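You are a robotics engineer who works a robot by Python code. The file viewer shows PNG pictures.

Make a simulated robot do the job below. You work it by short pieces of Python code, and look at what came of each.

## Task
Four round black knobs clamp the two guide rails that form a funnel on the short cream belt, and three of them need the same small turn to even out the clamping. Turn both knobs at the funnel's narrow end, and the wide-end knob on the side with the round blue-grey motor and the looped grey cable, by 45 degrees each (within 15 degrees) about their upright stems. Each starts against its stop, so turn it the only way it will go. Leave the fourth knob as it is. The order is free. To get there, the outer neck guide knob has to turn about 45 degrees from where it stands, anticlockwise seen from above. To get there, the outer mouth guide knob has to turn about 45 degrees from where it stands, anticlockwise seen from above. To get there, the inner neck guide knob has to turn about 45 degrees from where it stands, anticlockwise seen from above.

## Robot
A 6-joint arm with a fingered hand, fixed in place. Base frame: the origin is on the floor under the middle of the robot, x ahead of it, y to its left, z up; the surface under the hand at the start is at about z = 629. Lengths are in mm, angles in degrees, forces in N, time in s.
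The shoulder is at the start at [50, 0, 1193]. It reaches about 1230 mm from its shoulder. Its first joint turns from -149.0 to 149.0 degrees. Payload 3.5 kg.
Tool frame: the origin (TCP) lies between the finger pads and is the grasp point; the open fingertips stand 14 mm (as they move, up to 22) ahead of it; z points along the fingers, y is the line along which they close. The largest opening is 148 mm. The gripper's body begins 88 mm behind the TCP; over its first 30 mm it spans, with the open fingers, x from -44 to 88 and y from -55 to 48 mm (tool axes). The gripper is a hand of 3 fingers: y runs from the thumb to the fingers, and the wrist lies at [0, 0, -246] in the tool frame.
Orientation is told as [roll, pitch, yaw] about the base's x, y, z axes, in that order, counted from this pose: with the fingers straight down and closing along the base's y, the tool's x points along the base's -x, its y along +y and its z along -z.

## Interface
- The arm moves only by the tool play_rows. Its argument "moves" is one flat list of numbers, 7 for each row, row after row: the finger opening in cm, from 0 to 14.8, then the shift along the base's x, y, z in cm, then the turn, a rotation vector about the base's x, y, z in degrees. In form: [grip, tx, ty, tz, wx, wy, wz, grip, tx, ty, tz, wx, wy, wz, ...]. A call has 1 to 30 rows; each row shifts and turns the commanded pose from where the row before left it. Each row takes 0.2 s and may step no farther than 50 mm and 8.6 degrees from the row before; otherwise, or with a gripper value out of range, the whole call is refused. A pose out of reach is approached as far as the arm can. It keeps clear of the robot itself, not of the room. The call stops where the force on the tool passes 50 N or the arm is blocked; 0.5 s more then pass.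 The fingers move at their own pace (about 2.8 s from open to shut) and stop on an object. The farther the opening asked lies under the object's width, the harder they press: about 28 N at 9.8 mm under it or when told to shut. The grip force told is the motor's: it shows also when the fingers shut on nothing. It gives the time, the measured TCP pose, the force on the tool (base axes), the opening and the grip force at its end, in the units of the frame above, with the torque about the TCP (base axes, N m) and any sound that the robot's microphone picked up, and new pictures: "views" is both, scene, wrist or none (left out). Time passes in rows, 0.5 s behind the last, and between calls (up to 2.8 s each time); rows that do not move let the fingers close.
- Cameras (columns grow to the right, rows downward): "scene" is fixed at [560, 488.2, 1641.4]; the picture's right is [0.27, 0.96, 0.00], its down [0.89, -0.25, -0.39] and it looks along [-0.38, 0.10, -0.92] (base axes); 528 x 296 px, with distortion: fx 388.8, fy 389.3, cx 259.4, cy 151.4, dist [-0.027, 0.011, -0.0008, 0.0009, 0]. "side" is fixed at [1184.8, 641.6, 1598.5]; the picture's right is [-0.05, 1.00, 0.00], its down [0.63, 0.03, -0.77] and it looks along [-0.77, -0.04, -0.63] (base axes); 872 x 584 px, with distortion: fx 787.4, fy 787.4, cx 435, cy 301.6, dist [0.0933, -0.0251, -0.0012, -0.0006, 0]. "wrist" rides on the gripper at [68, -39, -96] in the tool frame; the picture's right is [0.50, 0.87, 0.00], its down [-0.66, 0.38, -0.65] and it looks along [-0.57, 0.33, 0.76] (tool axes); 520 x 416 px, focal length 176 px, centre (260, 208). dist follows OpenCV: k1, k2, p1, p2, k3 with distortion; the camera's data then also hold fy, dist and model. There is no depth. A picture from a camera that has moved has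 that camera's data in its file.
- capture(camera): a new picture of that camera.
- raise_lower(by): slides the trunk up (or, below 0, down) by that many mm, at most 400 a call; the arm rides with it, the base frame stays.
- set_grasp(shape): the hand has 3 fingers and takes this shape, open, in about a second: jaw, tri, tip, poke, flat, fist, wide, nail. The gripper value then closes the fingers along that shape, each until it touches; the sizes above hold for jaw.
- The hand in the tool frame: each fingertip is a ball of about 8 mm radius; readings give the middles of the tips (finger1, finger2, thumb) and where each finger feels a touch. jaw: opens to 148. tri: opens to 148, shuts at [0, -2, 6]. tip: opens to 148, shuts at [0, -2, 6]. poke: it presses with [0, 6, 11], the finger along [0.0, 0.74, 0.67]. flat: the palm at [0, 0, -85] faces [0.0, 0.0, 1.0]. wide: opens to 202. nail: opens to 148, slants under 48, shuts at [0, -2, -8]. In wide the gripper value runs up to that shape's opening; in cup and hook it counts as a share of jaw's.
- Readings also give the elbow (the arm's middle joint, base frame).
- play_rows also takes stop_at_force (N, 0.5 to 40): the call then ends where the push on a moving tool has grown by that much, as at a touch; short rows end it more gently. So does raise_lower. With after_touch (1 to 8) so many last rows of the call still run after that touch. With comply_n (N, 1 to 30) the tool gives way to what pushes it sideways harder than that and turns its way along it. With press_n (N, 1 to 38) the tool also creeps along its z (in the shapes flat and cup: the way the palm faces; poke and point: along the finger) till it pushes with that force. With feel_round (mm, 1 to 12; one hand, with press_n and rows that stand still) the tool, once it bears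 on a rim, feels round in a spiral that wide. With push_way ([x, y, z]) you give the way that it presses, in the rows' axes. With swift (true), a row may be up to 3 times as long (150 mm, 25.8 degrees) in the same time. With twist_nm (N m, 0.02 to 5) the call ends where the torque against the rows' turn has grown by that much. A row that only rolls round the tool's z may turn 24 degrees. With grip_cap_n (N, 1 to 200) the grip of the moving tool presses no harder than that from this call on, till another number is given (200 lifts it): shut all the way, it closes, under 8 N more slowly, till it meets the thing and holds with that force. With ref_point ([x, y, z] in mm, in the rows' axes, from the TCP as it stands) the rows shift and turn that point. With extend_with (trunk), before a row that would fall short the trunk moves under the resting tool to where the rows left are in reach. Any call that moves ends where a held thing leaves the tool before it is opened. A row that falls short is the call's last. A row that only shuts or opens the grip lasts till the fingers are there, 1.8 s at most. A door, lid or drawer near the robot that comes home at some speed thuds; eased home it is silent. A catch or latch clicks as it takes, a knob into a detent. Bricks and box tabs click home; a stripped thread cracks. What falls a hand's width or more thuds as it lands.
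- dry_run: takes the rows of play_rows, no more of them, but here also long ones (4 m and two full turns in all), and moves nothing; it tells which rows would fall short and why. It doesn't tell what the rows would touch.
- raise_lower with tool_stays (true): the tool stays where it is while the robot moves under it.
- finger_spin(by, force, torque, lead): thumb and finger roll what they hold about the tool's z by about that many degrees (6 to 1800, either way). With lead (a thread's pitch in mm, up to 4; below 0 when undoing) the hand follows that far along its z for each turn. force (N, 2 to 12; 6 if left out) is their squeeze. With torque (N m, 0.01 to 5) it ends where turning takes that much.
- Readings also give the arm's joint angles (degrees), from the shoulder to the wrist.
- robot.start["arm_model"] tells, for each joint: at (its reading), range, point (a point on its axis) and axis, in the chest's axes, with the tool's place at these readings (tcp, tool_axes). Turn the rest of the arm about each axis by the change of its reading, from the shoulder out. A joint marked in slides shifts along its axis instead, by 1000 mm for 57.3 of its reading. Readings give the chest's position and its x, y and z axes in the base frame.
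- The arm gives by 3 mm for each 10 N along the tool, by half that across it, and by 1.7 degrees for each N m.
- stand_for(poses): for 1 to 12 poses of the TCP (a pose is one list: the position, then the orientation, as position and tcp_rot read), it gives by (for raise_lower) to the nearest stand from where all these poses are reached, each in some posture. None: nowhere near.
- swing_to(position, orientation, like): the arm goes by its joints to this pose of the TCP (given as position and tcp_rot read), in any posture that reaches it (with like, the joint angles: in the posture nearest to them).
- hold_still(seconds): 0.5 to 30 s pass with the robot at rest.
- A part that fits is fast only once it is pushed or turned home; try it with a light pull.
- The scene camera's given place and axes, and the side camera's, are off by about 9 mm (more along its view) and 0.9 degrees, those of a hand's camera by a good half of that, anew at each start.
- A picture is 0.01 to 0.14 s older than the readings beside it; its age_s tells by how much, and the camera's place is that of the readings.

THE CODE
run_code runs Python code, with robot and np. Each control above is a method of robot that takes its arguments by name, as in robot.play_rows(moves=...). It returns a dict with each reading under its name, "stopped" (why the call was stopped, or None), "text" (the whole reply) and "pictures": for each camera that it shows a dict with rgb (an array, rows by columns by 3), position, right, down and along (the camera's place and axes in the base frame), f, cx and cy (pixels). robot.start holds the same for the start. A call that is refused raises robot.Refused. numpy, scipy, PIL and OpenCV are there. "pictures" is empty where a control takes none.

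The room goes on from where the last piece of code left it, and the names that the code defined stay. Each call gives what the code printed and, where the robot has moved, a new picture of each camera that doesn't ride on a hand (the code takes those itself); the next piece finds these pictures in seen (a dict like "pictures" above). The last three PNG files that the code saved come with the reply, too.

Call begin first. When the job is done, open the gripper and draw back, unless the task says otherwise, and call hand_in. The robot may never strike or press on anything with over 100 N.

Request:
begin()

```text
The code runs in /workdir/runs/start0.
time_s: 0.0
position: [77.6, 658.2, 947.9]
tcp_rot: [0.0, 0.0, 0.0]
wrist_force: [0.0, 0.5, -0.8]
ft_torque: [-0.04, 0.0, -0.02]
finger_gap: 147.8
gripper_force: 0.1
shape: jaw
fingertips: [[70.4, 41.0, 5.8], [-71.2, 41.0, 5.7], [0.3, -81.4, 7.0]]
joint angles: [-87.7, 0.0, 5.8, 6.7, 0.0, -90.0, -2.3]
elbow: [75.3, 558.2, 1192.9]
trunk travel left (down, up): [-708.0, 262.0]
chest position: [-0.0, -0.2, 1193.4]
chest axes: [[1.0, 0.0, 0.0], [0.0, 1.0, -0.0002], [0.0, 0.0002, 1.0]]
at 0 s; pictures: scene, side
```

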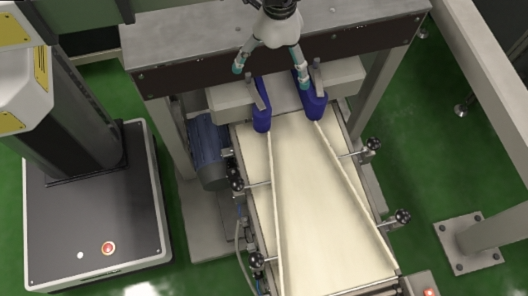

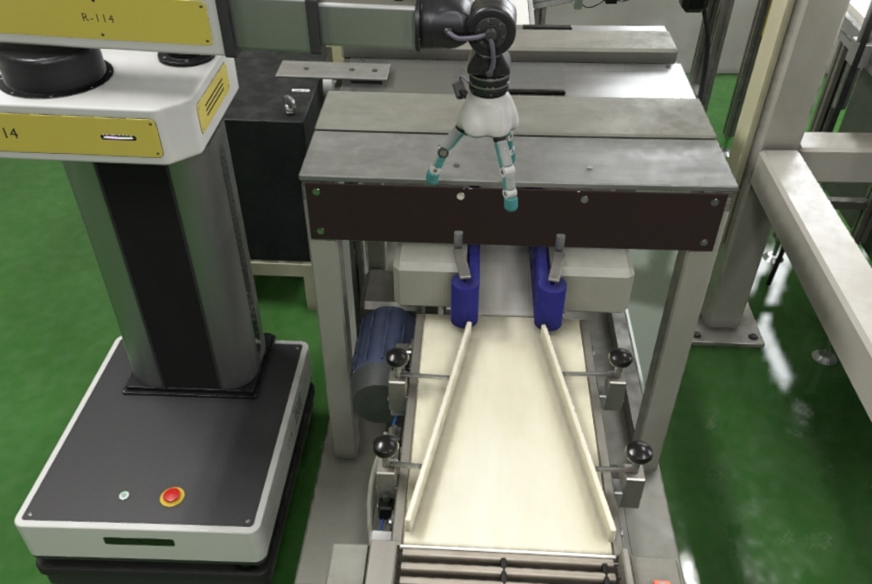

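```python
from PIL import Image
import cv2
print({k:v for k,v in robot.start.items() if k not in('pictures','text')})
for c in ['scene','side','wrist']:
    r=robot.capture(camera=c)
    p=r['pictures'][c]
    print(c,{k:v for k,v in p.items() if k!='rgb'})
    im=Image.fromarray(p['rgb'])
    s={'scene':3,'side':2,'wrist':2}[c]
    im.resize((im.width*s,im.height*s),Image.LANCZOS).save(c+'.png')
```

```text
{'stopped': None, 'time_s': 0.0, 'position': [77.6, 658.2, 947.9], 'tcp_rot': [0.0, 0.0, 0.0], 'wrist_force': [0.0, 0.5, -0.8], 'ft_torque': [-0.04, 0.0, -0.02], 'finger_gap': 147.8, 'gripper_force': 0.1, 'shape': 'jaw', 'fingertips': [[70.4, 41.0, 5.8], [-71.2, 41.0, 5.7], [0.3, -81.4, 7.0]], 'joint angles': [-87.7, 0.0, 5.8, 6.7, 0.0, -90.0, -2.3], 'elbow': [75.3, 558.2, 1192.9], 'trunk travel left (down, up)': [-708.0, 262.0], 'chest position': [-0.0, -0.2, 1193.4], 'chest axes': [[1.0, 0.0, 0.0], [0.0, 1.0, -0.0002], [0.0, 0.0002, 1.0]], 'arm_model': {'at': [-87.68, 0.0, 5.79, 6.74, 0.0, -90.0, -2.33], 'range': [[-147.0, 147.0], [0.0, 0.0], [0.0, 16.0], [0.0, 16.0], [-164.0, 164.0], [-115.0, 115.0], [-172.0, 172.0]], 'point': [[50.0, -0.2, -109.9], [50.0, -0.2, 0.1], [67.1, 420.5, 0.1], [72.7, 558.1, 0.2], [72.7, 558.1, 0.2], [76.7, 658.0, 0.2], [76.7, 658.1, -64.8]], 'axis': [[0.0, 0.0002, -1.0], [0.0, 0.0, 0.0], [0.0405, 0.9992, 0.0002], [0.0405, 0.9992, 0.0002], [0.0405, 0.9992, 0.0002], [0.9992, -0.0405, -0.0001], [0.0, 0.0003, -1.0]], 'slides': [False, False, True, True, False, False, False], 'tcp': [76.7, 658.1, -245.5], 'tool_axes': [[-1.0, -0.0001, 0.0], [-0.0001, 1.0, 0.0003], [0.0, 0.0003, -1.0]]}}
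scene {'position': array([ 560. ,  488.2, 1641.4]), 'right': array([0.2675, 0.9636, 0.    ]), 'down': array([ 0.8871, -0.2463, -0.3904]), 'along': array([-0.3762,  0.1044, -0.9206]), 'f': 388.8, 'cx': 259.4, 'cy': 151.4, 'fy': 389.3, 'dist': array([-0.027 ,  0.011 , -0.0008,  0.0009,  0.    ]), 'model': 'radial', 'age_s': 0.04}
side {'position': array([1184.8,  641.6, 1598.5]), 'right': array([-0.0534,  0.9986,  0.    ]), 'down': array([ 0.634 ,  0.0339, -0.7726]), 'along': array([-0.7715, -0.0413, -0.6349]), 'f': 787.4, 'cx': 435.0, 'cy': 301.6, 'fy': 787.4, 'dist': array([ 0.0933, -0.0251, -0.0012, -0.0006,  0.    ]), 'model': 'radial', 'age_s': 0.033}
wrist {'position': array([  10.4,  617.7, 1044.5]), 'right': array([-5.009e-01,  8.656e-01, -7.000e-04]), 'down': array([0.6541, 0.379 , 0.6546]), 'along': array([ 0.5668,  0.3274, -0.756 ]), 'f': 176.4, 'cx': 260.0, 'cy': 208.0, 'age_s': 0.043}
at 0 s; pictures: scene.png, side.png, wrist.png
```

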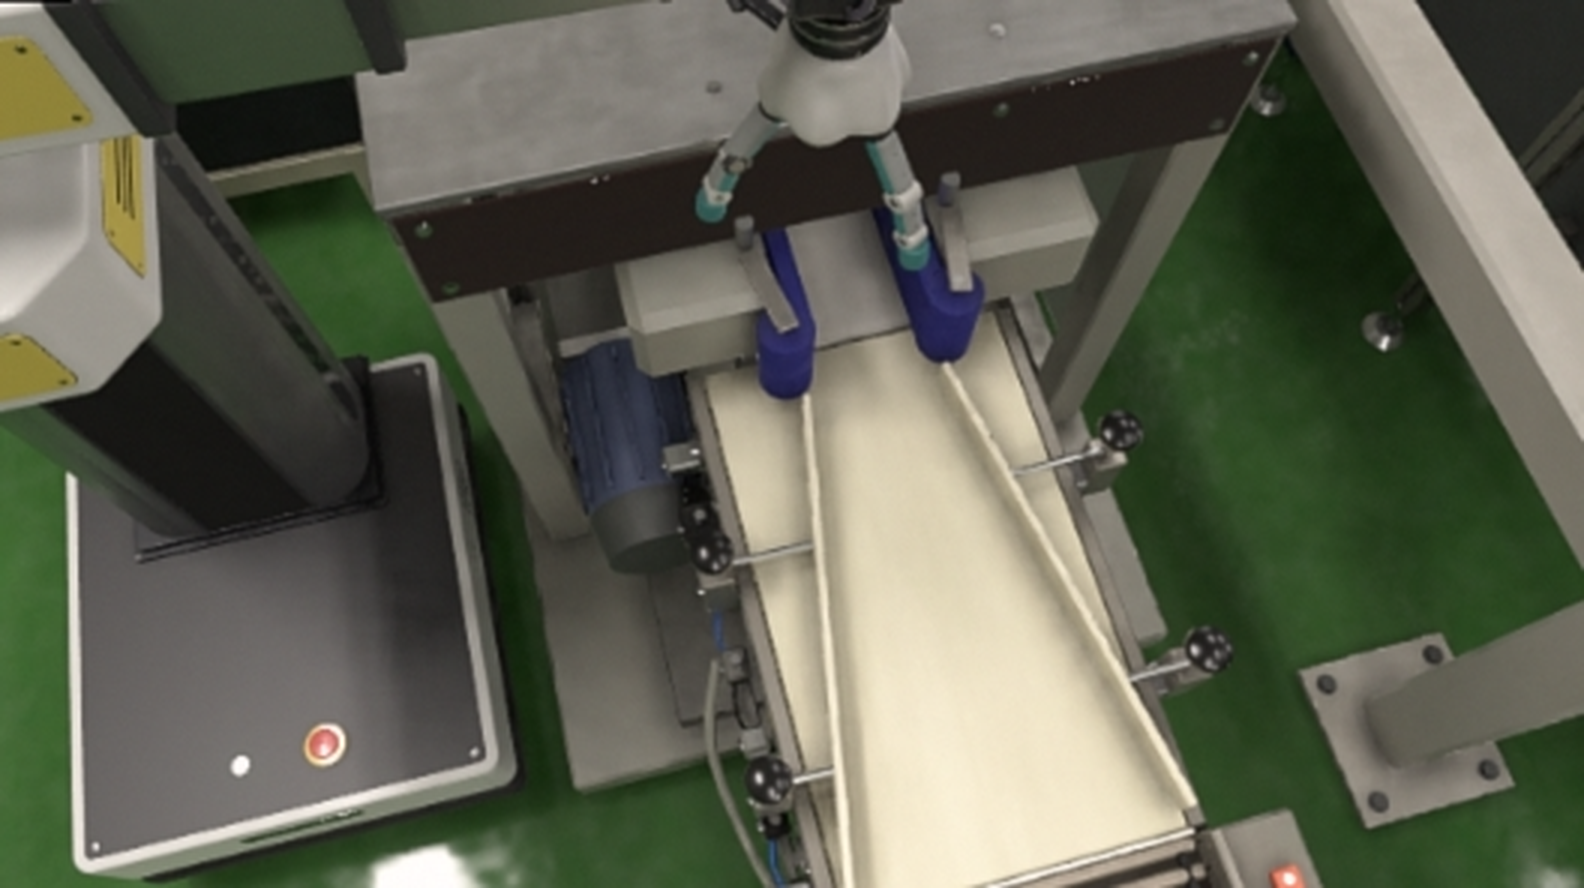

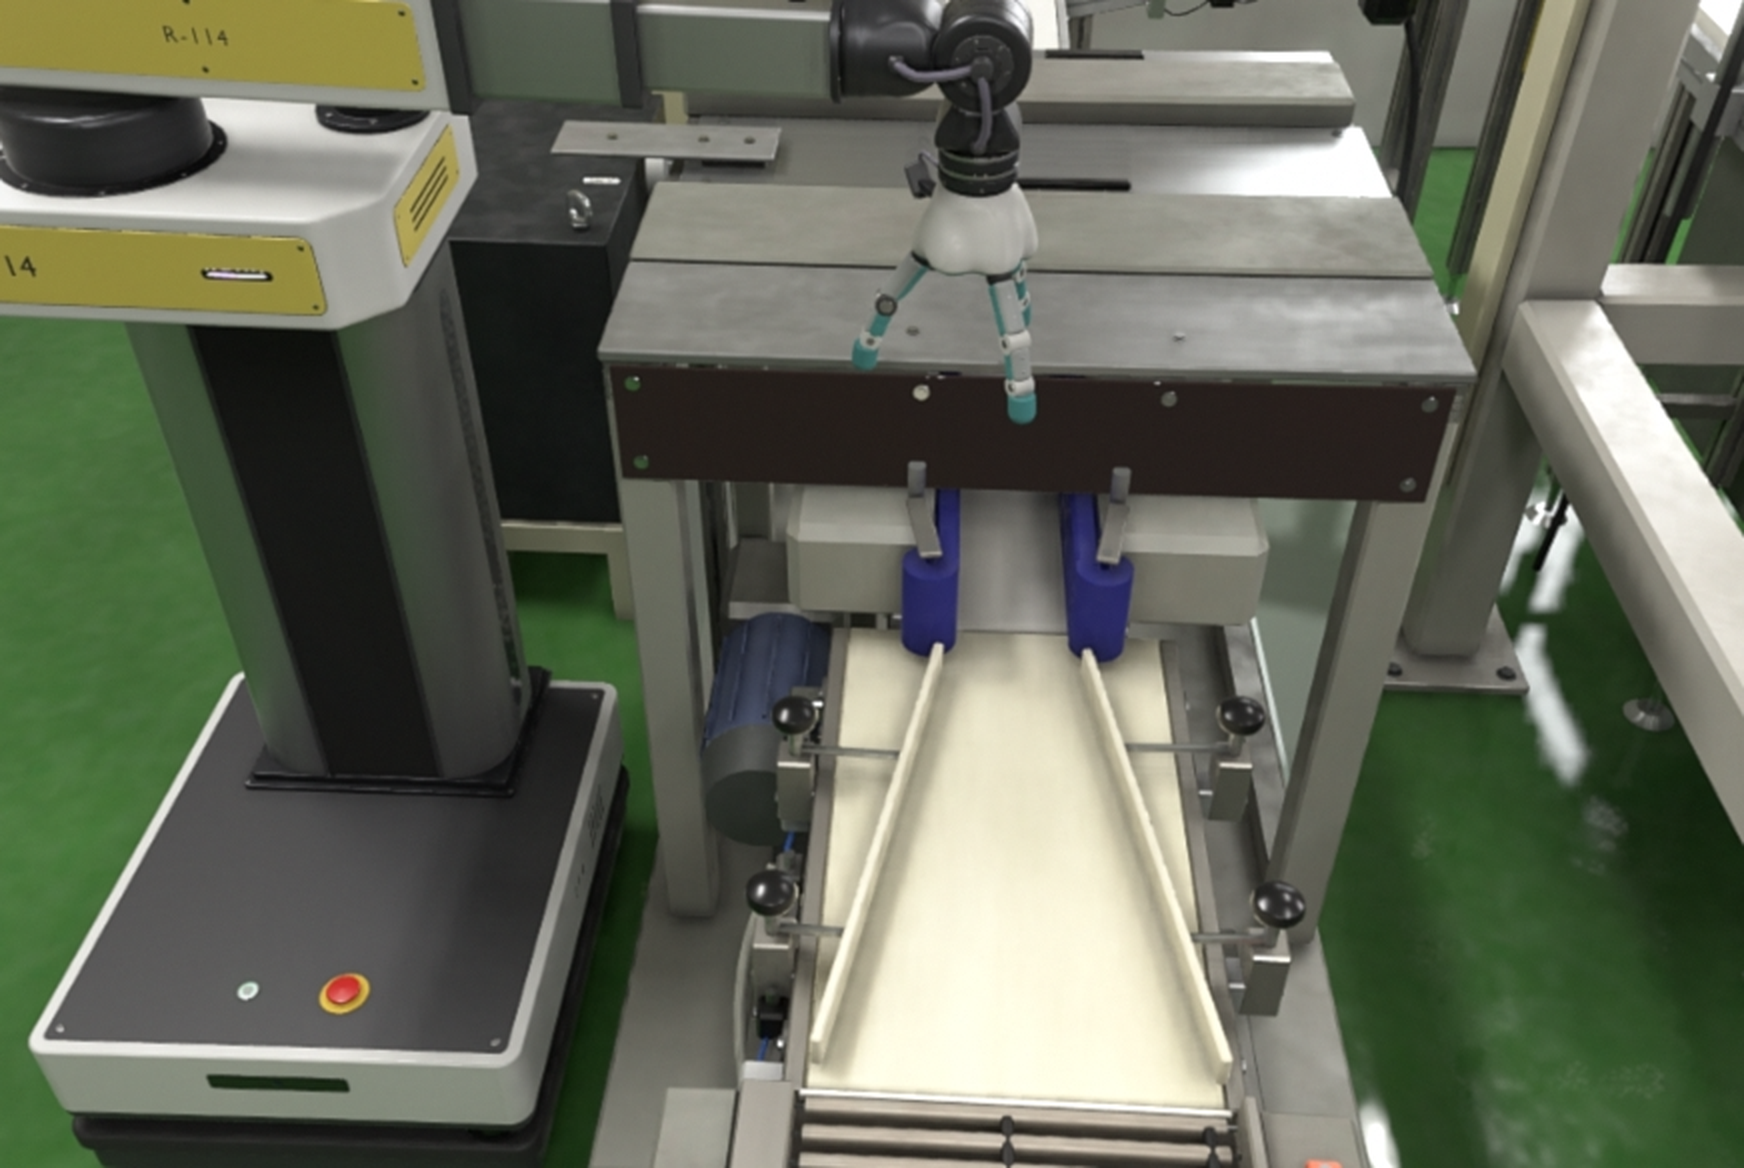

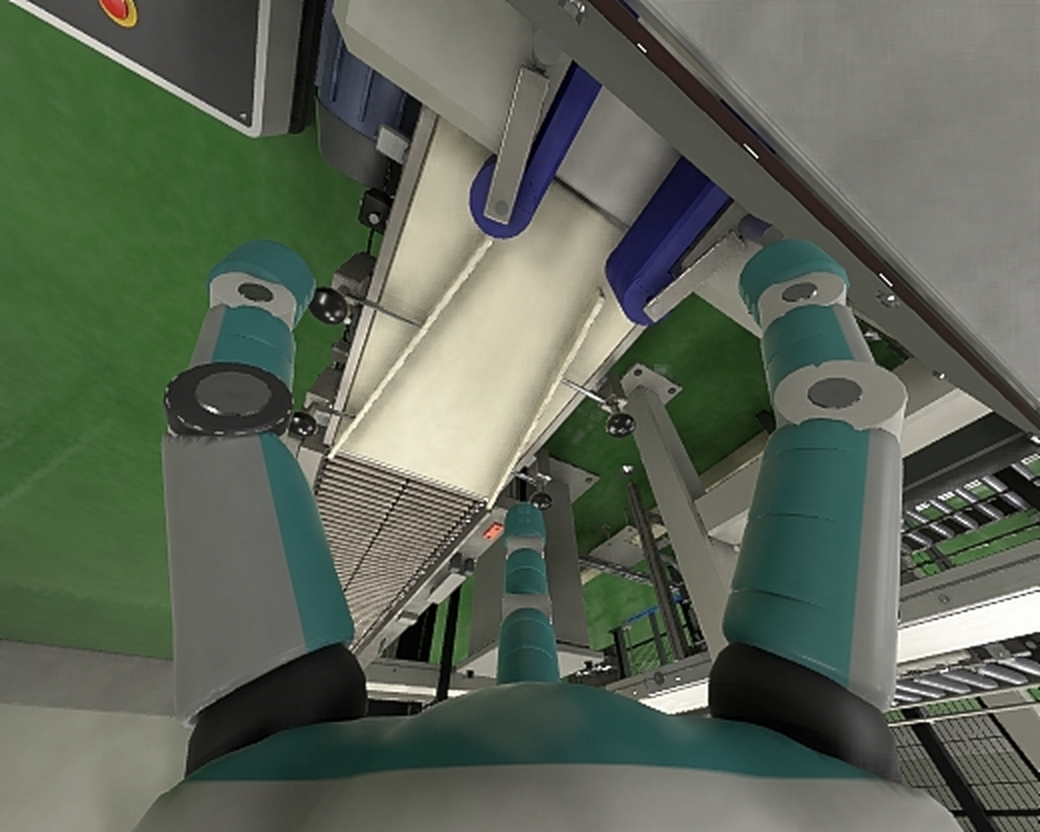

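```python
P0={c:robot.capture(camera=c)['pictures'][c] for c in ['scene','side','wrist']}
def ray(p,u,v):
    K=np.array([[p['f'],0,p['cx']],[0,p.get('fy',p['f']),p['cy']],[0,0,1]])
    d=np.array(p.get('dist',np.zeros(5)),float)
    x,y=cv2.undistortPoints(np.array([[[u,v]]],float),K,d)[0,0]
    r=x*np.array(p['right'])+y*np.array(p['down'])+np.array(p['along'])
    return np.array(p['position'],float),r/np.linalg.norm(r)
def proj(p,X):
    K=np.array([[p['f'],0,p['cx']],[0,p.get('fy',p['f']),p['cy']],[0,0,1]])
    d=np.array(p.get('dist',np.zeros(5)),float)
    R=np.array([p['right'],p['down'],p['along']])
    Xc=(np.atleast_2d(X)-p['position'])@R.T
    return cv2.projectPoints(Xc.astype(float),np.zeros(3),np.zeros(3),K,d)[0][:,0].squeeze()
def tri(rays):
    A=np.zeros((3,3));b=np.zeros(3)
    for o,d in rays:
        M=np.eye(3)-np.outer(d,d);A+=M;b+=M@o
    X=np.linalg.solve(A,b)
    return X,[round(float(np.linalg.norm(np.cross(X-o,d))),1) for o,d in rays]
px={'LN':[(711,552),(794,714),(329,305)],'RN':[(1121,431),(1241,715),(620,425)],'LM':[(769,779),(772,892),(303,424)],'RM':[(1208,650),(1279,904),(541,499)]}
K0={}
for k,v in px.items():
    rs=[ray(P0[c],(q[0]+.5)/s-.5,(q[1]+.5)/s-.5) for c,q,s in zip(['scene','side','wrist'],v,[3,2,2])]
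    X,e=tri(rs);K0[k]=X
    print(k,X.round(1),e,tri(rs[:2])[0].round(1), 'mm/px side', np.linalg.norm(X-P0['side']['position'])/787)
def crop(p,box,s,name):
    im=Image.fromarray(p['rgb']).crop(box)
    im=im.resize((im.width*s,im.height*s),Image.BICUBIC);im.save(name);return im
crop(P0['side'],(340,320,460,540),6,'a.png');crop(P0['side'],(570,320,690,540),6,'b.png');crop(P0['wrist'],(120,80,340,280),5,'c.png')
```

```text
LN [240.5 521.8 696. ] [7.2, 6.4, 1.3] [244.9 521.7 702.8] mm/px side 1.666733397736374
RN [223.8 895.7 693.8] [7.6, 6.4, 4.0] [238.2 889.1 714.6] mm/px side 1.7078251488629423
LM [432.7 522.  695.5] [10.5, 8.7, 3.1] [438.5 521.5 708.3] mm/px side 1.500942520399385
RM [424.5 895.1 690.6] [11.4, 10.3, 5.8] [438.1 886.1 718.3] mm/px side 1.5387581389690757
at 0 s; pictures: a.png, b.png, c.png
```

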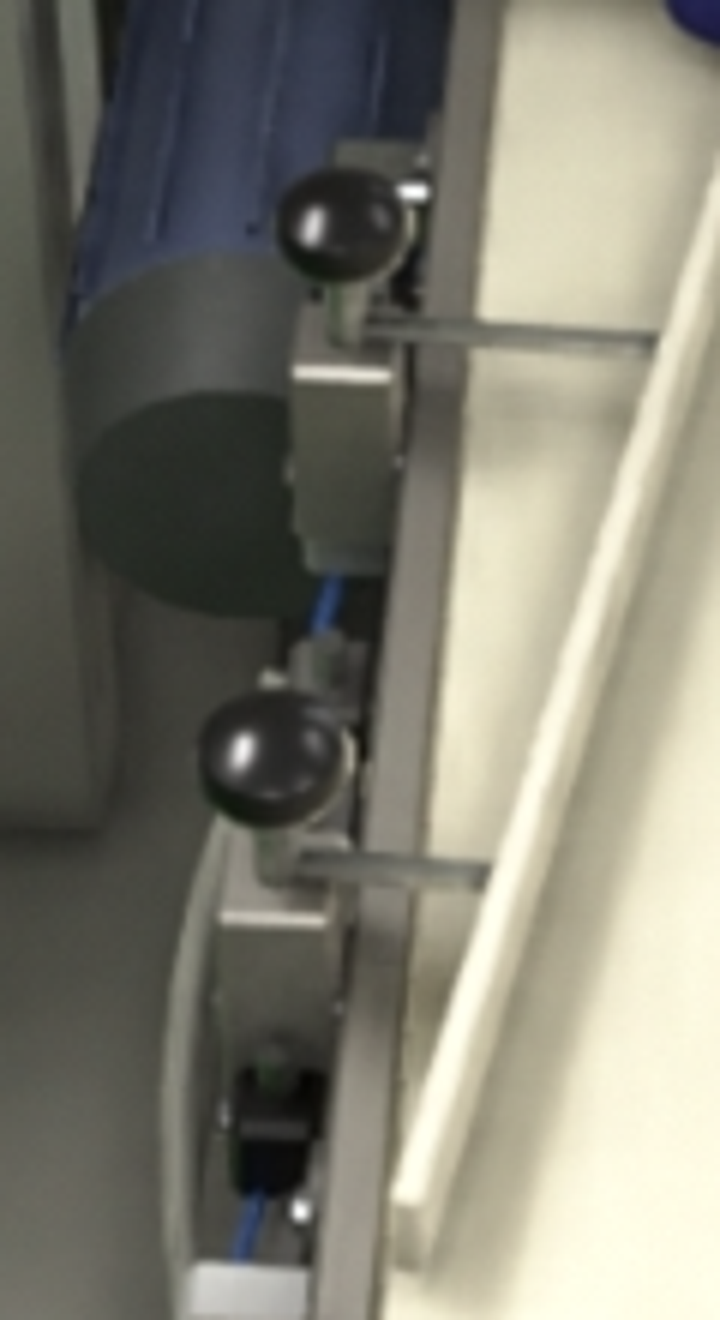

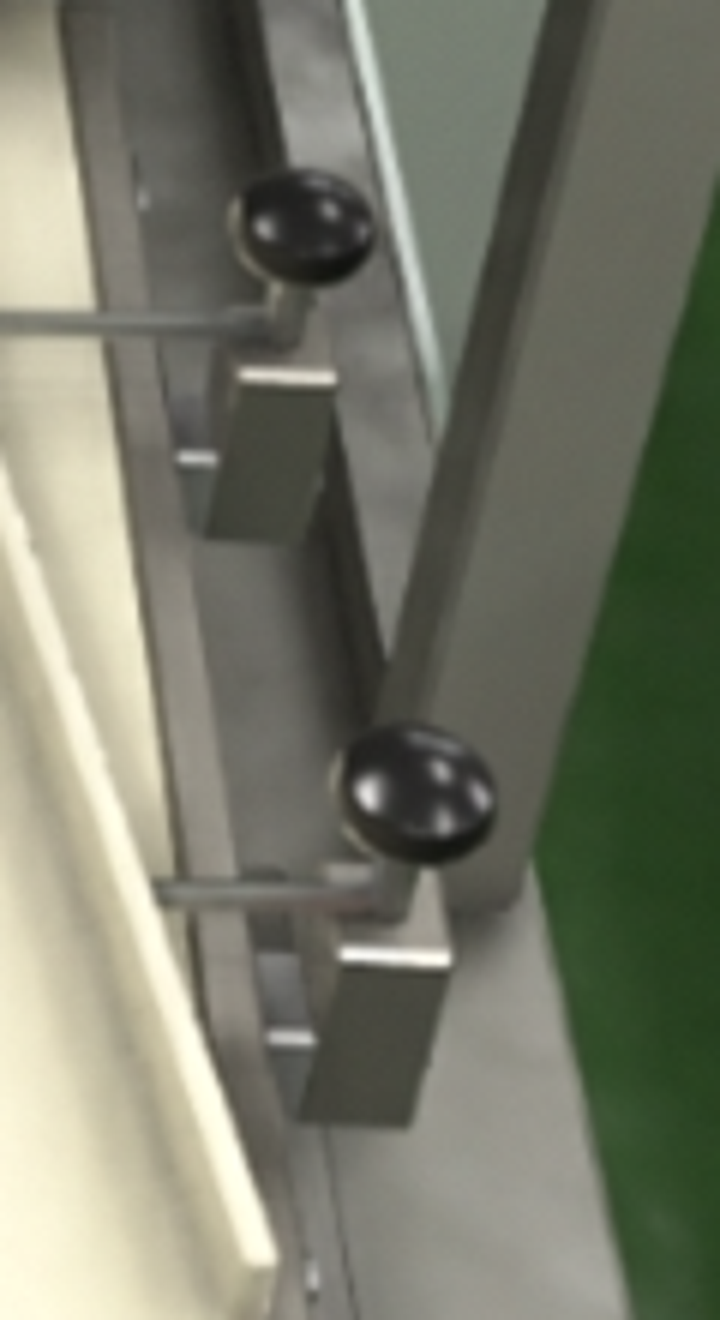

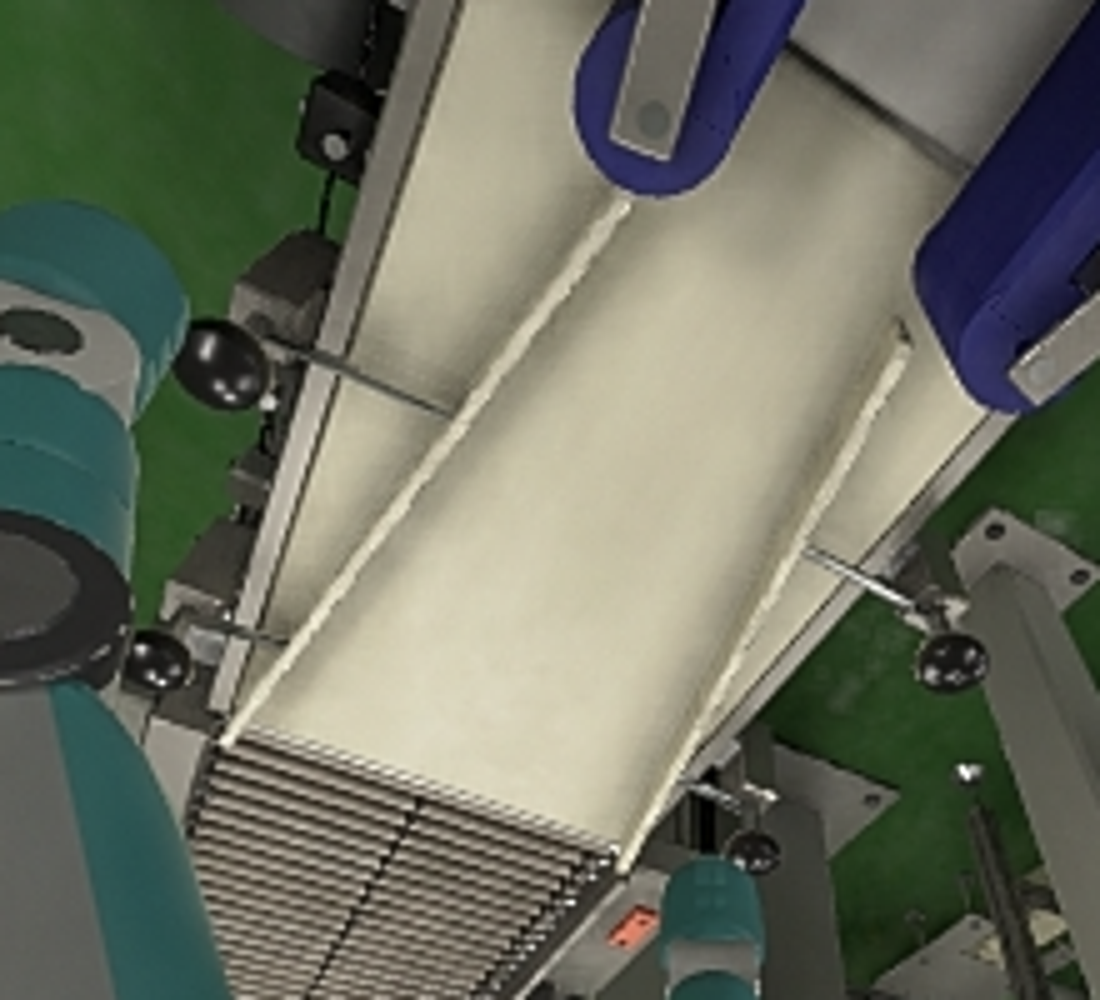

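```python
def T2(sc,sd):
    rs=[ray(P0['scene'],(sc[0]+.5)/3-.5,(sc[1]+.5)/3-.5),ray(P0['side'],(sd[0]+.5)/2-.5,(sd[1]+.5)/2-.5)]
    X,e=tri(rs);return X.round(0),e
print('table FL',T2((376,209),(600,352)))
print('table FR',T2((1295,20),(1474,374)))
print('table BL',T2((357,76),(632,260)))
print('fingertip',T2((913,252),(1021,406)), 'thumb',T2((711,206),(865,353)))
print('chest corner low',T2((160,315),(405,305)), T2((75,397),(335,328)))
print('post top',T2((744,222),(917,466)))
print('rail end',T2((808,397),(938,648)))
print('fence',T2((1584,560),(1744,835)))
print('base corner',T2((430,358),(612,686)))
def onz(p,u,v,z):
    o,d=ray(p,u,v);return (o+d*(z-o[2])/d[2]).round(0)
for q in [(553,152),(780,130),(655,183),(450,240),(612,240),(665,100),(1520,302),(1600,300),(1744,620)]:
    print(q,[onz(P0['side'],q[0]/2,q[1]/2,z) for z in (700,800,900)])
for k in ['LN','RN','LM']:
    print(k,robot.stand_for(poses=[[*K0[k],0,0,0],[*K0[k],0,0,45]]))
```

```text
table FL (array([-48., 327., 866.]), [3.9, 3.9])
table FR (array([ -10., 1091.,  891.]), [2.3, 2.3])
table BL (array([-150.,  340.,  905.]), [6.6, 6.6])
fingertip (array([153., 700., 949.]), [2.0, 2.0]) thumb (array([ 76., 575., 946.]), [3.1, 3.1])
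chest corner low (array([ 89., 209., 985.]), [7.2, 7.2]) (array([142., 166., 996.]), [13.9, 13.9])
post top (array([-20., 618., 773.]), [1.9, 1.9])
rail end (array([111., 643., 664.]), [2.4, 2.4])
fence (array([ 465., 1143.,  832.]), [13.7, 13.7])
base corner (array([-272.,  233.,  250.]), [2.9, 2.9])
(553, 152) [array([-845.,  103.,  700.]), array([-619.,  163.,  800.]), array([-393.,  223.,  900.])]
(780, 130) [array([-939.,  402.,  700.]), array([-703.,  429.,  800.]), array([-466.,  455.,  900.])]
(655, 183) [array([-760.,  255.,  700.]), array([-543.,  298.,  800.]), array([-327.,  341.,  900.])]
(450, 240) [array([-581.,   30.,  700.]), array([-384.,   98.,  800.]), array([-188.,  166.,  900.])]
(612, 240) [array([-595.,  227.,  700.]), array([-397.,  273.,  800.]), array([-199.,  319.,  900.])]
(665, 100) [array([-1033.,   227.,   700.]), array([-786.,  273.,  800.]), array([-539.,  319.,  900.])]
(1520, 302) [array([-488., 1297.,  700.]), array([-302., 1224.,  800.]), array([-116., 1151.,  900.])]
(1600, 300) [array([-495., 1387.,  700.]), array([-308., 1304.,  800.]), array([-121., 1221.,  900.])]
(1744, 620) [array([  76., 1340.,  700.]), array([ 200., 1263.,  800.]), array([ 323., 1185.,  900.])]
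LN {'stopped': None, 'text': 'by: None', 'by': None, 'pictures': {}}
RN {'stopped': None, 'text': 'by: None', 'by': None, 'pictures': {}}
LM {'stopped': None, 'text': 'by: None', 'by': None, 'pictures': {}}
at 0 s; pictures: scene, side
```

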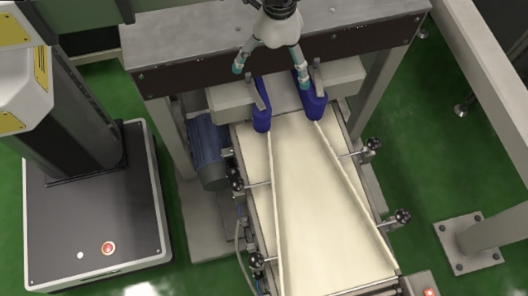

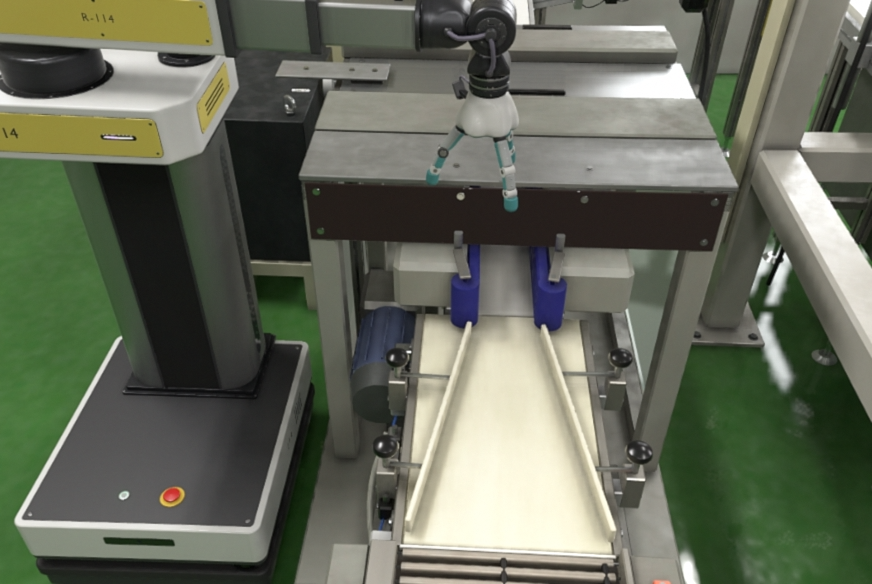

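```python
pos=np.array(robot.start['position'])
for k in ['LN','RN','LM']:
    d=(K0[k]-pos)/10
    print(k,robot.dry_run(moves=[14.8,d[0],d[1],0,0,0,0, 14.8,0,0,0,0,0,45])['text'])
    print(k,robot.dry_run(moves=[14.8,d[0],d[1],0,0,0,0, 14.8,0,0,-2,0,0,0, 14.8,0,0,-5,0,0,0,14.8,0,0,d[2]+7,0,0,0])['text'])
```

```text
LN every row is in reach
fingertips at the last pose, as now bent (base frame): [[160.0, 501.0, 941.0], [261.0, 601.0, 941.0], [298.0, 464.0, 941.0]]
LN would fall short: row 2, 3, 4 (row 2: the arm can't take that pose from this posture; short by 21.0 mm and 0.0 degrees; no clear posture reaches the last pose from here; with extend_with the robot looks for a place from which the rows are in reach)
fingertips at the last pose, as now bent (base frame): [[169.0, 563.0, 689.0], [311.0, 563.0, 689.0], [240.0, 440.0, 689.0]]
RN every row is in reach
fingertips at the last pose, as now bent (base frame): [[144.0, 875.0, 941.0], [244.0, 975.0, 941.0], [281.0, 838.0, 941.0]]
RN would fall short: row 2, 3, 4 (row 2: the arm can't take that pose from this posture; short by 21.0 mm and 0.0 degrees; no clear posture reaches the last pose from here; with extend_with the robot looks for a place from which the rows are in reach)
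fingertips at the last pose, as now bent (base frame): [[152.0, 937.0, 687.0], [294.0, 937.0, 687.0], [223.0, 814.0, 687.0]]
LM every row is in reach
fingertips at the last pose, as now bent (base frame): [[353.0, 501.0, 941.0], [453.0, 601.0, 941.0], [490.0, 464.0, 941.0]]
LM would fall short: row 2, 3, 4 (row 2: the arm can't take that pose from this posture; short by 21.0 mm and 0.0 degrees; no clear posture reaches the last pose from here; with extend_with the robot looks for a place from which the rows are in reach)
fingertips at the last pose, as now bent (base frame): [[361.0, 563.0, 689.0], [503.0, 563.0, 689.0], [432.0, 440.0, 689.0]]
at 0 s; pictures: scene, side
```

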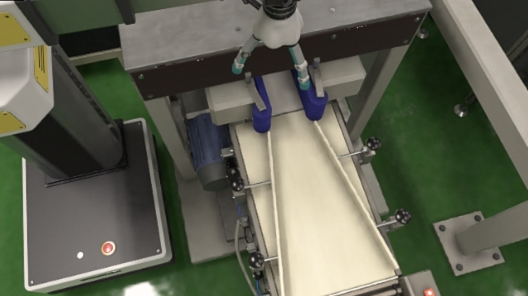

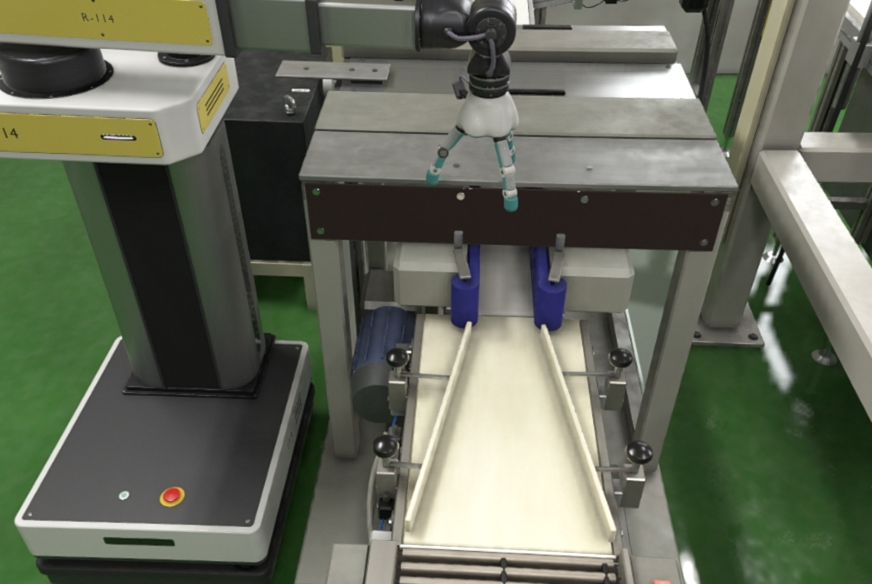

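```python
print('cab leg',onz(P0['side'],625/2,615/2,0))
print('chest back', T2((130,140),(447,112)))
from scipy.spatial.transform import Rotation as Rot
state={'grip':14.8}
def rd():
    return robot.hold_still(seconds=0.5)
def brief(r):
    print({k:r.get(k) for k in ['stopped','position','tcp_rot','wrist_force','ft_torque','finger_gap','gripper_force','fingertips','joint angles']})
cmd={'p':np.array(robot.start['position'],float),'yaw':0.0}
def goxy(x,y,yaw=None,grip=None,step=25,**kw):
    r=rd();p=np.array(r['position']);y0=r['tcp_rot'][2]
    if grip is not None: state['grip']=grip
    d=np.array([x-p[0],y-p[1]]);dy=0 if yaw is None else yaw-y0
    n=int(max(1,np.ceil(np.linalg.norm(d)/step),np.ceil(abs(dy)/7)))
    assert n<=28
    rows=[state['grip'],d[0]/10/n,d[1]/10/n,0,0,0,dy/n]*n+[state['grip'],0,0,0,0,0,0]
    return robot.play_rows(moves=[float(v) for v in rows],**kw)
r=goxy(240,522);brief(r)
r=robot.raise_lower(by=-120);brief(r)
W=[]
def wpic(name=None,s=2):
    p=robot.capture(camera='wrist')['pictures']['wrist'];W.append(p)
    if name:
        im=Image.fromarray(p['rgb']);im.resize((im.width*s,im.height*s),Image.LANCZOS).save(name)
    return p
p=wpic('w.png');print({k:proj(p,v) for k,v in K0.items()})
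```

```text
cab leg [-707.  153.    0.]
chest back (array([  89.,  270., 1142.]), [8.1, 8.1])
{'stopped': None, 'position': [237.2, 521.7, 946.9], 'tcp_rot': [0.0, 0.1, 0.0], 'wrist_force': [0.0, -0.1, 0.7], 'ft_torque': [-0.04, 0.0, 0.0], 'finger_gap': 147.8, 'gripper_force': 0.0, 'fingertips': [[70.4, 41.0, 5.8], [-71.2, 41.0, 5.7], [0.3, -81.4, 7.0]], 'joint angles': [-70.2, 0.0, 2.8, 3.7, 0.1, -90.0, -19.8]}
{'stopped': None, 'position': [237.0, 523.3, 827.9], 'tcp_rot': [0.0, 0.0, 0.0], 'wrist_force': [-0.4, 0.3, -0.2], 'ft_torque': [-0.03, 0.03, -0.03], 'finger_gap': 147.8, 'gripper_force': 0.0, 'fingertips': [[70.4, 41.0, 5.8], [-71.2, 41.0, 5.7], [0.3, -81.4, 7.0]], 'joint angles': [-70.3, 0.0, 2.8, 3.8, 0.0, -90.0, -19.7]}
{'LN': array([259.65076094, 139.51213297]), 'RN': array([432.51361334, 229.93538435]), 'LM': array([209.08804401, 228.20631578]), 'RM': array([349.43595502, 274.39099761])}
at 5 s; pictures: scene, side, w.png
```

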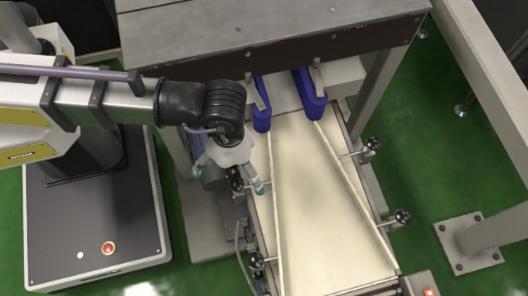

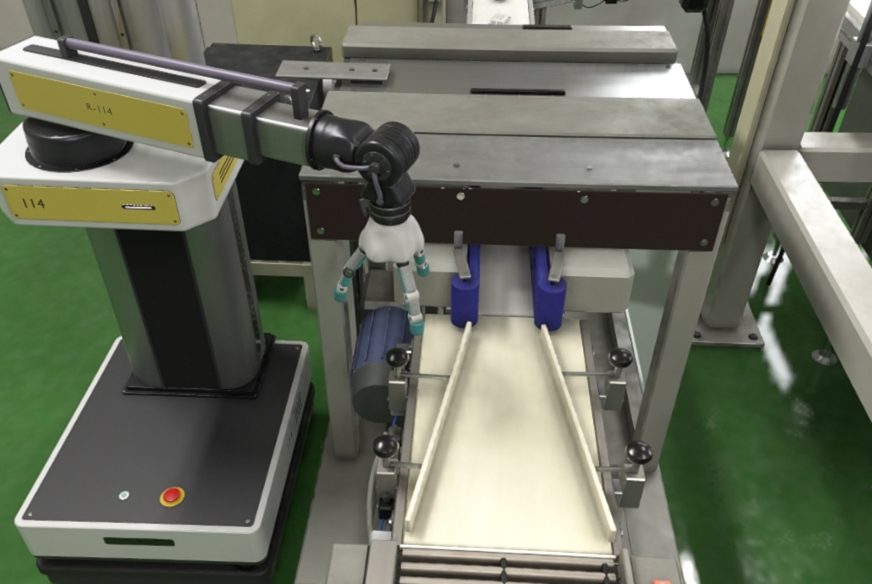

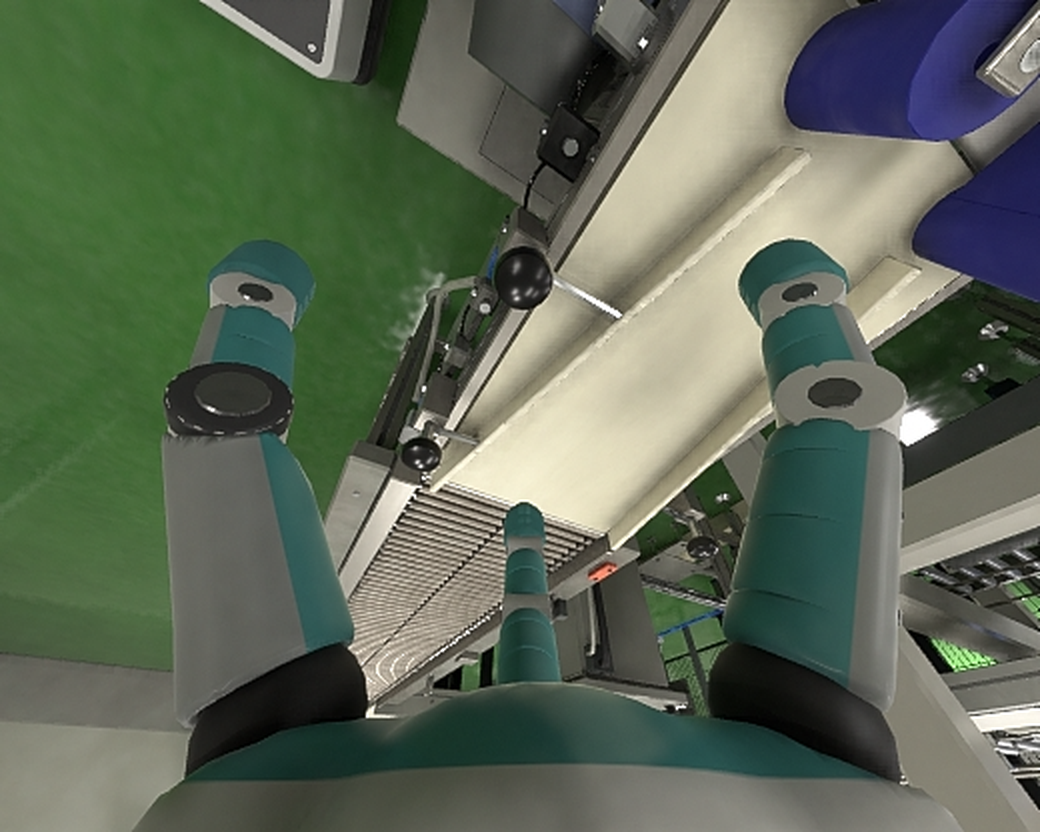

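```python
obs=[]
def shot(tag):
    r=rd();p=wpic();p['tcp']=np.array(r['position']);p['rot']=np.array(r['tcp_rot']);p['tag']=tag;obs.append(p);return p
shot('LN')
r=robot.raise_lower(by=-65);brief(r)
for yaw in [0,-70,70,0]:
    r=goxy(240,522,yaw);print(r['position'],r['tcp_rot'],r['joint angles'],r['stopped']);shot('LN')
def sheet(ps,X,name,h=40,s=6):
    ims=[]
    for p in ps:
        u,v=proj(p,X);u=int(round(u));v=int(round(v))
        im=Image.fromarray(p['rgb']).crop((u-h,v-h,u+h,v+h)).resize((2*h*s,2*h*s),Image.BICUBIC);ims.append(np.array(im));print(u-h,v-h)
    while len(ims)%3: ims.append(np.zeros_like(ims[0]))
    Image.fromarray(np.vstack([np.hstack(ims[i:i+3]) for i in range(0,len(ims),3)])).save(name)
sheet(obs,K0['LN'],'s.png')
```

```text
{'stopped': None, 'position': [236.0, 523.7, 762.4], 'tcp_rot': [0.0, 0.0, 0.0], 'wrist_force': [0.1, -0.1, -0.8], 'ft_torque': [-0.01, 0.02, -0.02], 'finger_gap': 147.8, 'gripper_force': 0.0, 'fingertips': [[70.4, 41.0, 5.8], [-71.2, 41.0, 5.7], [0.3, -81.4, 7.0]], 'joint angles': [-70.4, 0.0, 2.9, 3.8, 0.0, -90.0, -19.6]}
[240.8, 520.4, 762.3] [0.0, 0.0, 0.0] [-69.9, 0.0, 2.8, 3.7, 0.0, -90.0, -20.1] None
[237.8, 524.1, 762.1] [-0.2, -0.2, -70.3] [-70.1, 0.0, 2.9, 3.8, 0.0, -90.2, 50.5] None
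[241.3, 521.1, 763.4] [-0.1, 0.0, 70.2] [-69.8, 0.0, 2.9, 3.7, -0.1, -89.9, -90.5] None
[240.2, 520.5, 762.0] [-0.4, 0.0, 0.0] [-70.0, 0.0, 2.9, 3.7, -0.2, -90.2, -20.1] None
220 100
221 120
221 121
223 123
221 121
at 21 s; pictures: scene, side, s.png
```

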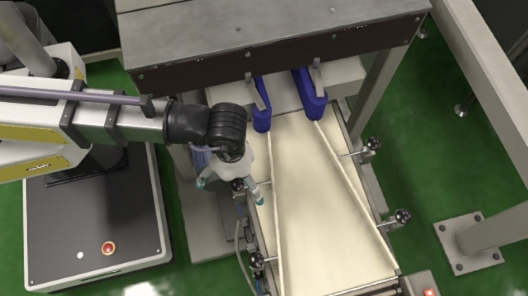

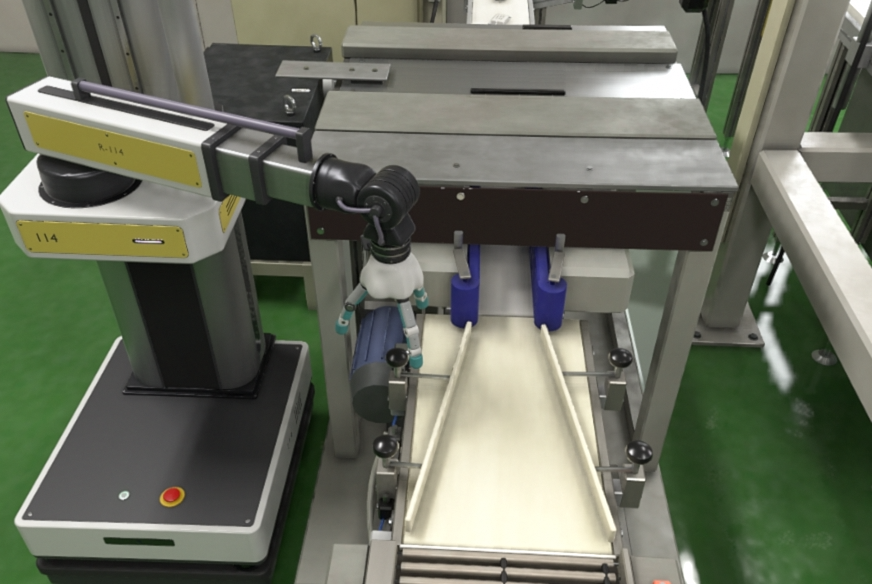

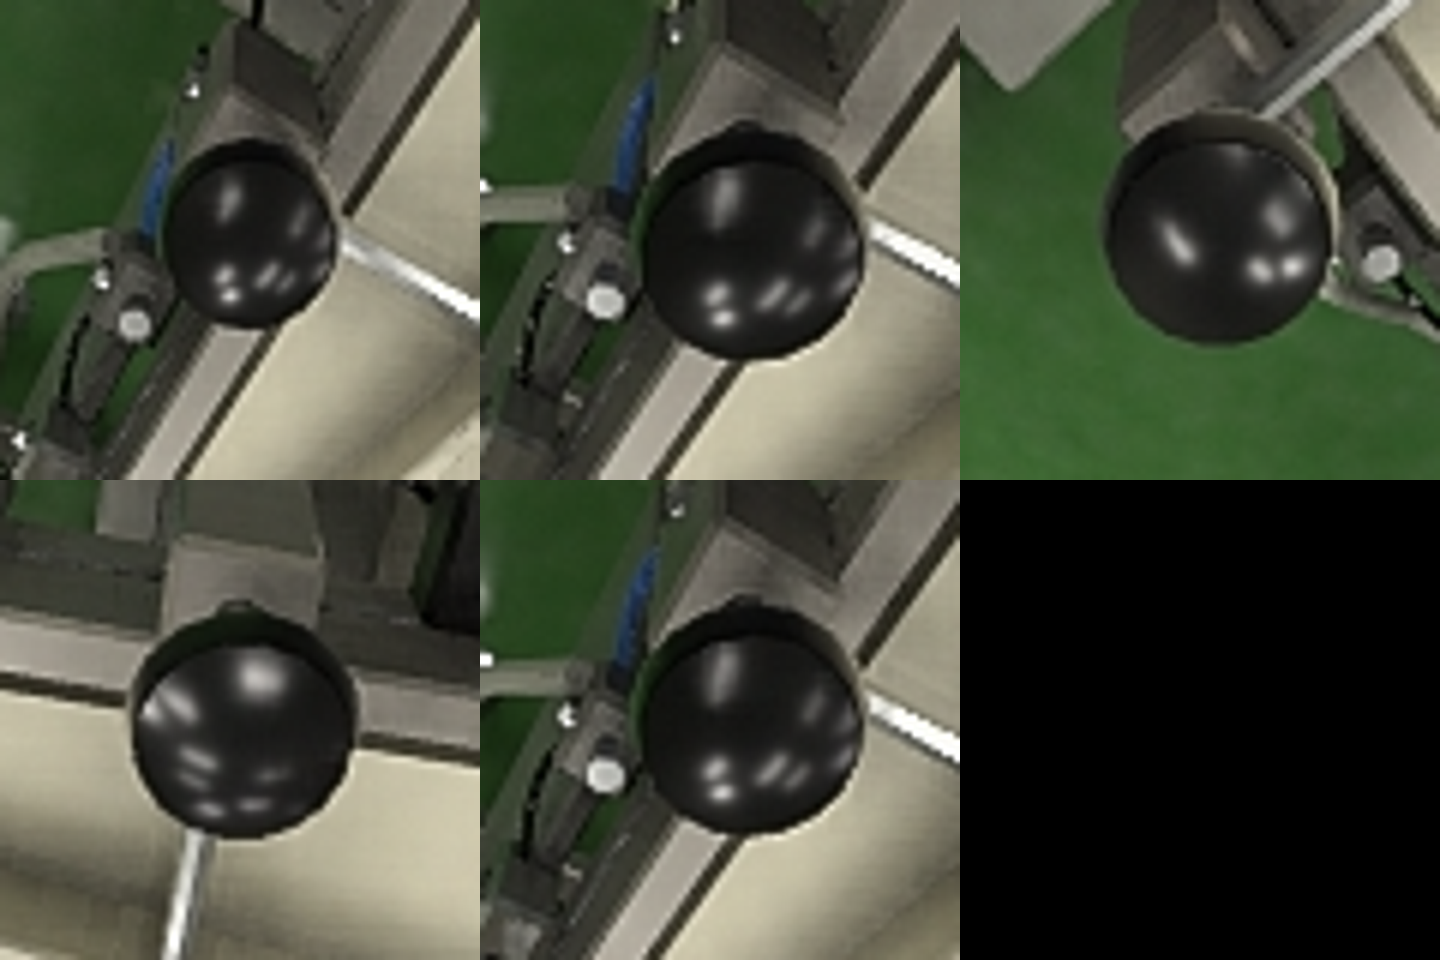

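```python
cen=[(261.2,138.3),(265.8,160.3),(264.0,158.5),(263.2,163.0),(265.7,160.2)]
X,e=tri([ray(p,*c) for p,c in zip(obs,cen)]);print(X,e)
X2,e=tri([ray(p,*c) for p,c in zip(obs[1:],cen[1:])]);print(X2,e)
for p,w in zip(obs,[184,232,238,234,232]):
    depth=(X-p['position'])@p['along'];print('diam',w/6*depth/p['f'])
for p in obs: print(p['tcp'],p['rot'],p['position'],p['along'])
sheet(obs,K0['LM'],'s.png',h=30,s=8)
for i in (2,3):
    im=Image.fromarray(obs[i]['rgb']);im.resize((1040,832),Image.LANCZOS).save(f'w{i}.png')
```

```text
[239.7119948  525.08235796 692.44571842] [1.7, 1.5, 2.1, 1.5, 1.8]
[239.82595032 525.5005113  692.55365753] [1.1, 2.0, 1.9, 1.6]
diam 39.690298446366384
diam 39.060211161449
diam 39.831797626121485
diam 39.904796086743836
diam 38.90946185043737
[236.9 523.3 827.9] [0. 0. 0.] [169.9 482.  923.3] [ 0.5664  0.3262 -0.7568]
[240.8 520.4 762.3] [0. 0. 0.] [173.1 481.4 859.2] [ 0.5659  0.3266 -0.757 ]
[237.8 524.2 762.1] [ -0.1  -0.3 -70.1] [179.5 573.  860.1] [ 0.4981 -0.4239 -0.7565]
[241.6 520.9 763.4] [-0.1  0.  70.1] [256.9 442.6 858.2] [-0.1133  0.6436 -0.7569]
[240.2 520.5 762. ] [-0.4  0.   0.1] [172.1 482.4 858.1] [ 0.5687  0.325  -0.7557]
179 198
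171 227
311 219
17 97
171 227
at 21 s; pictures: s.png, w2.png, w3.png
```

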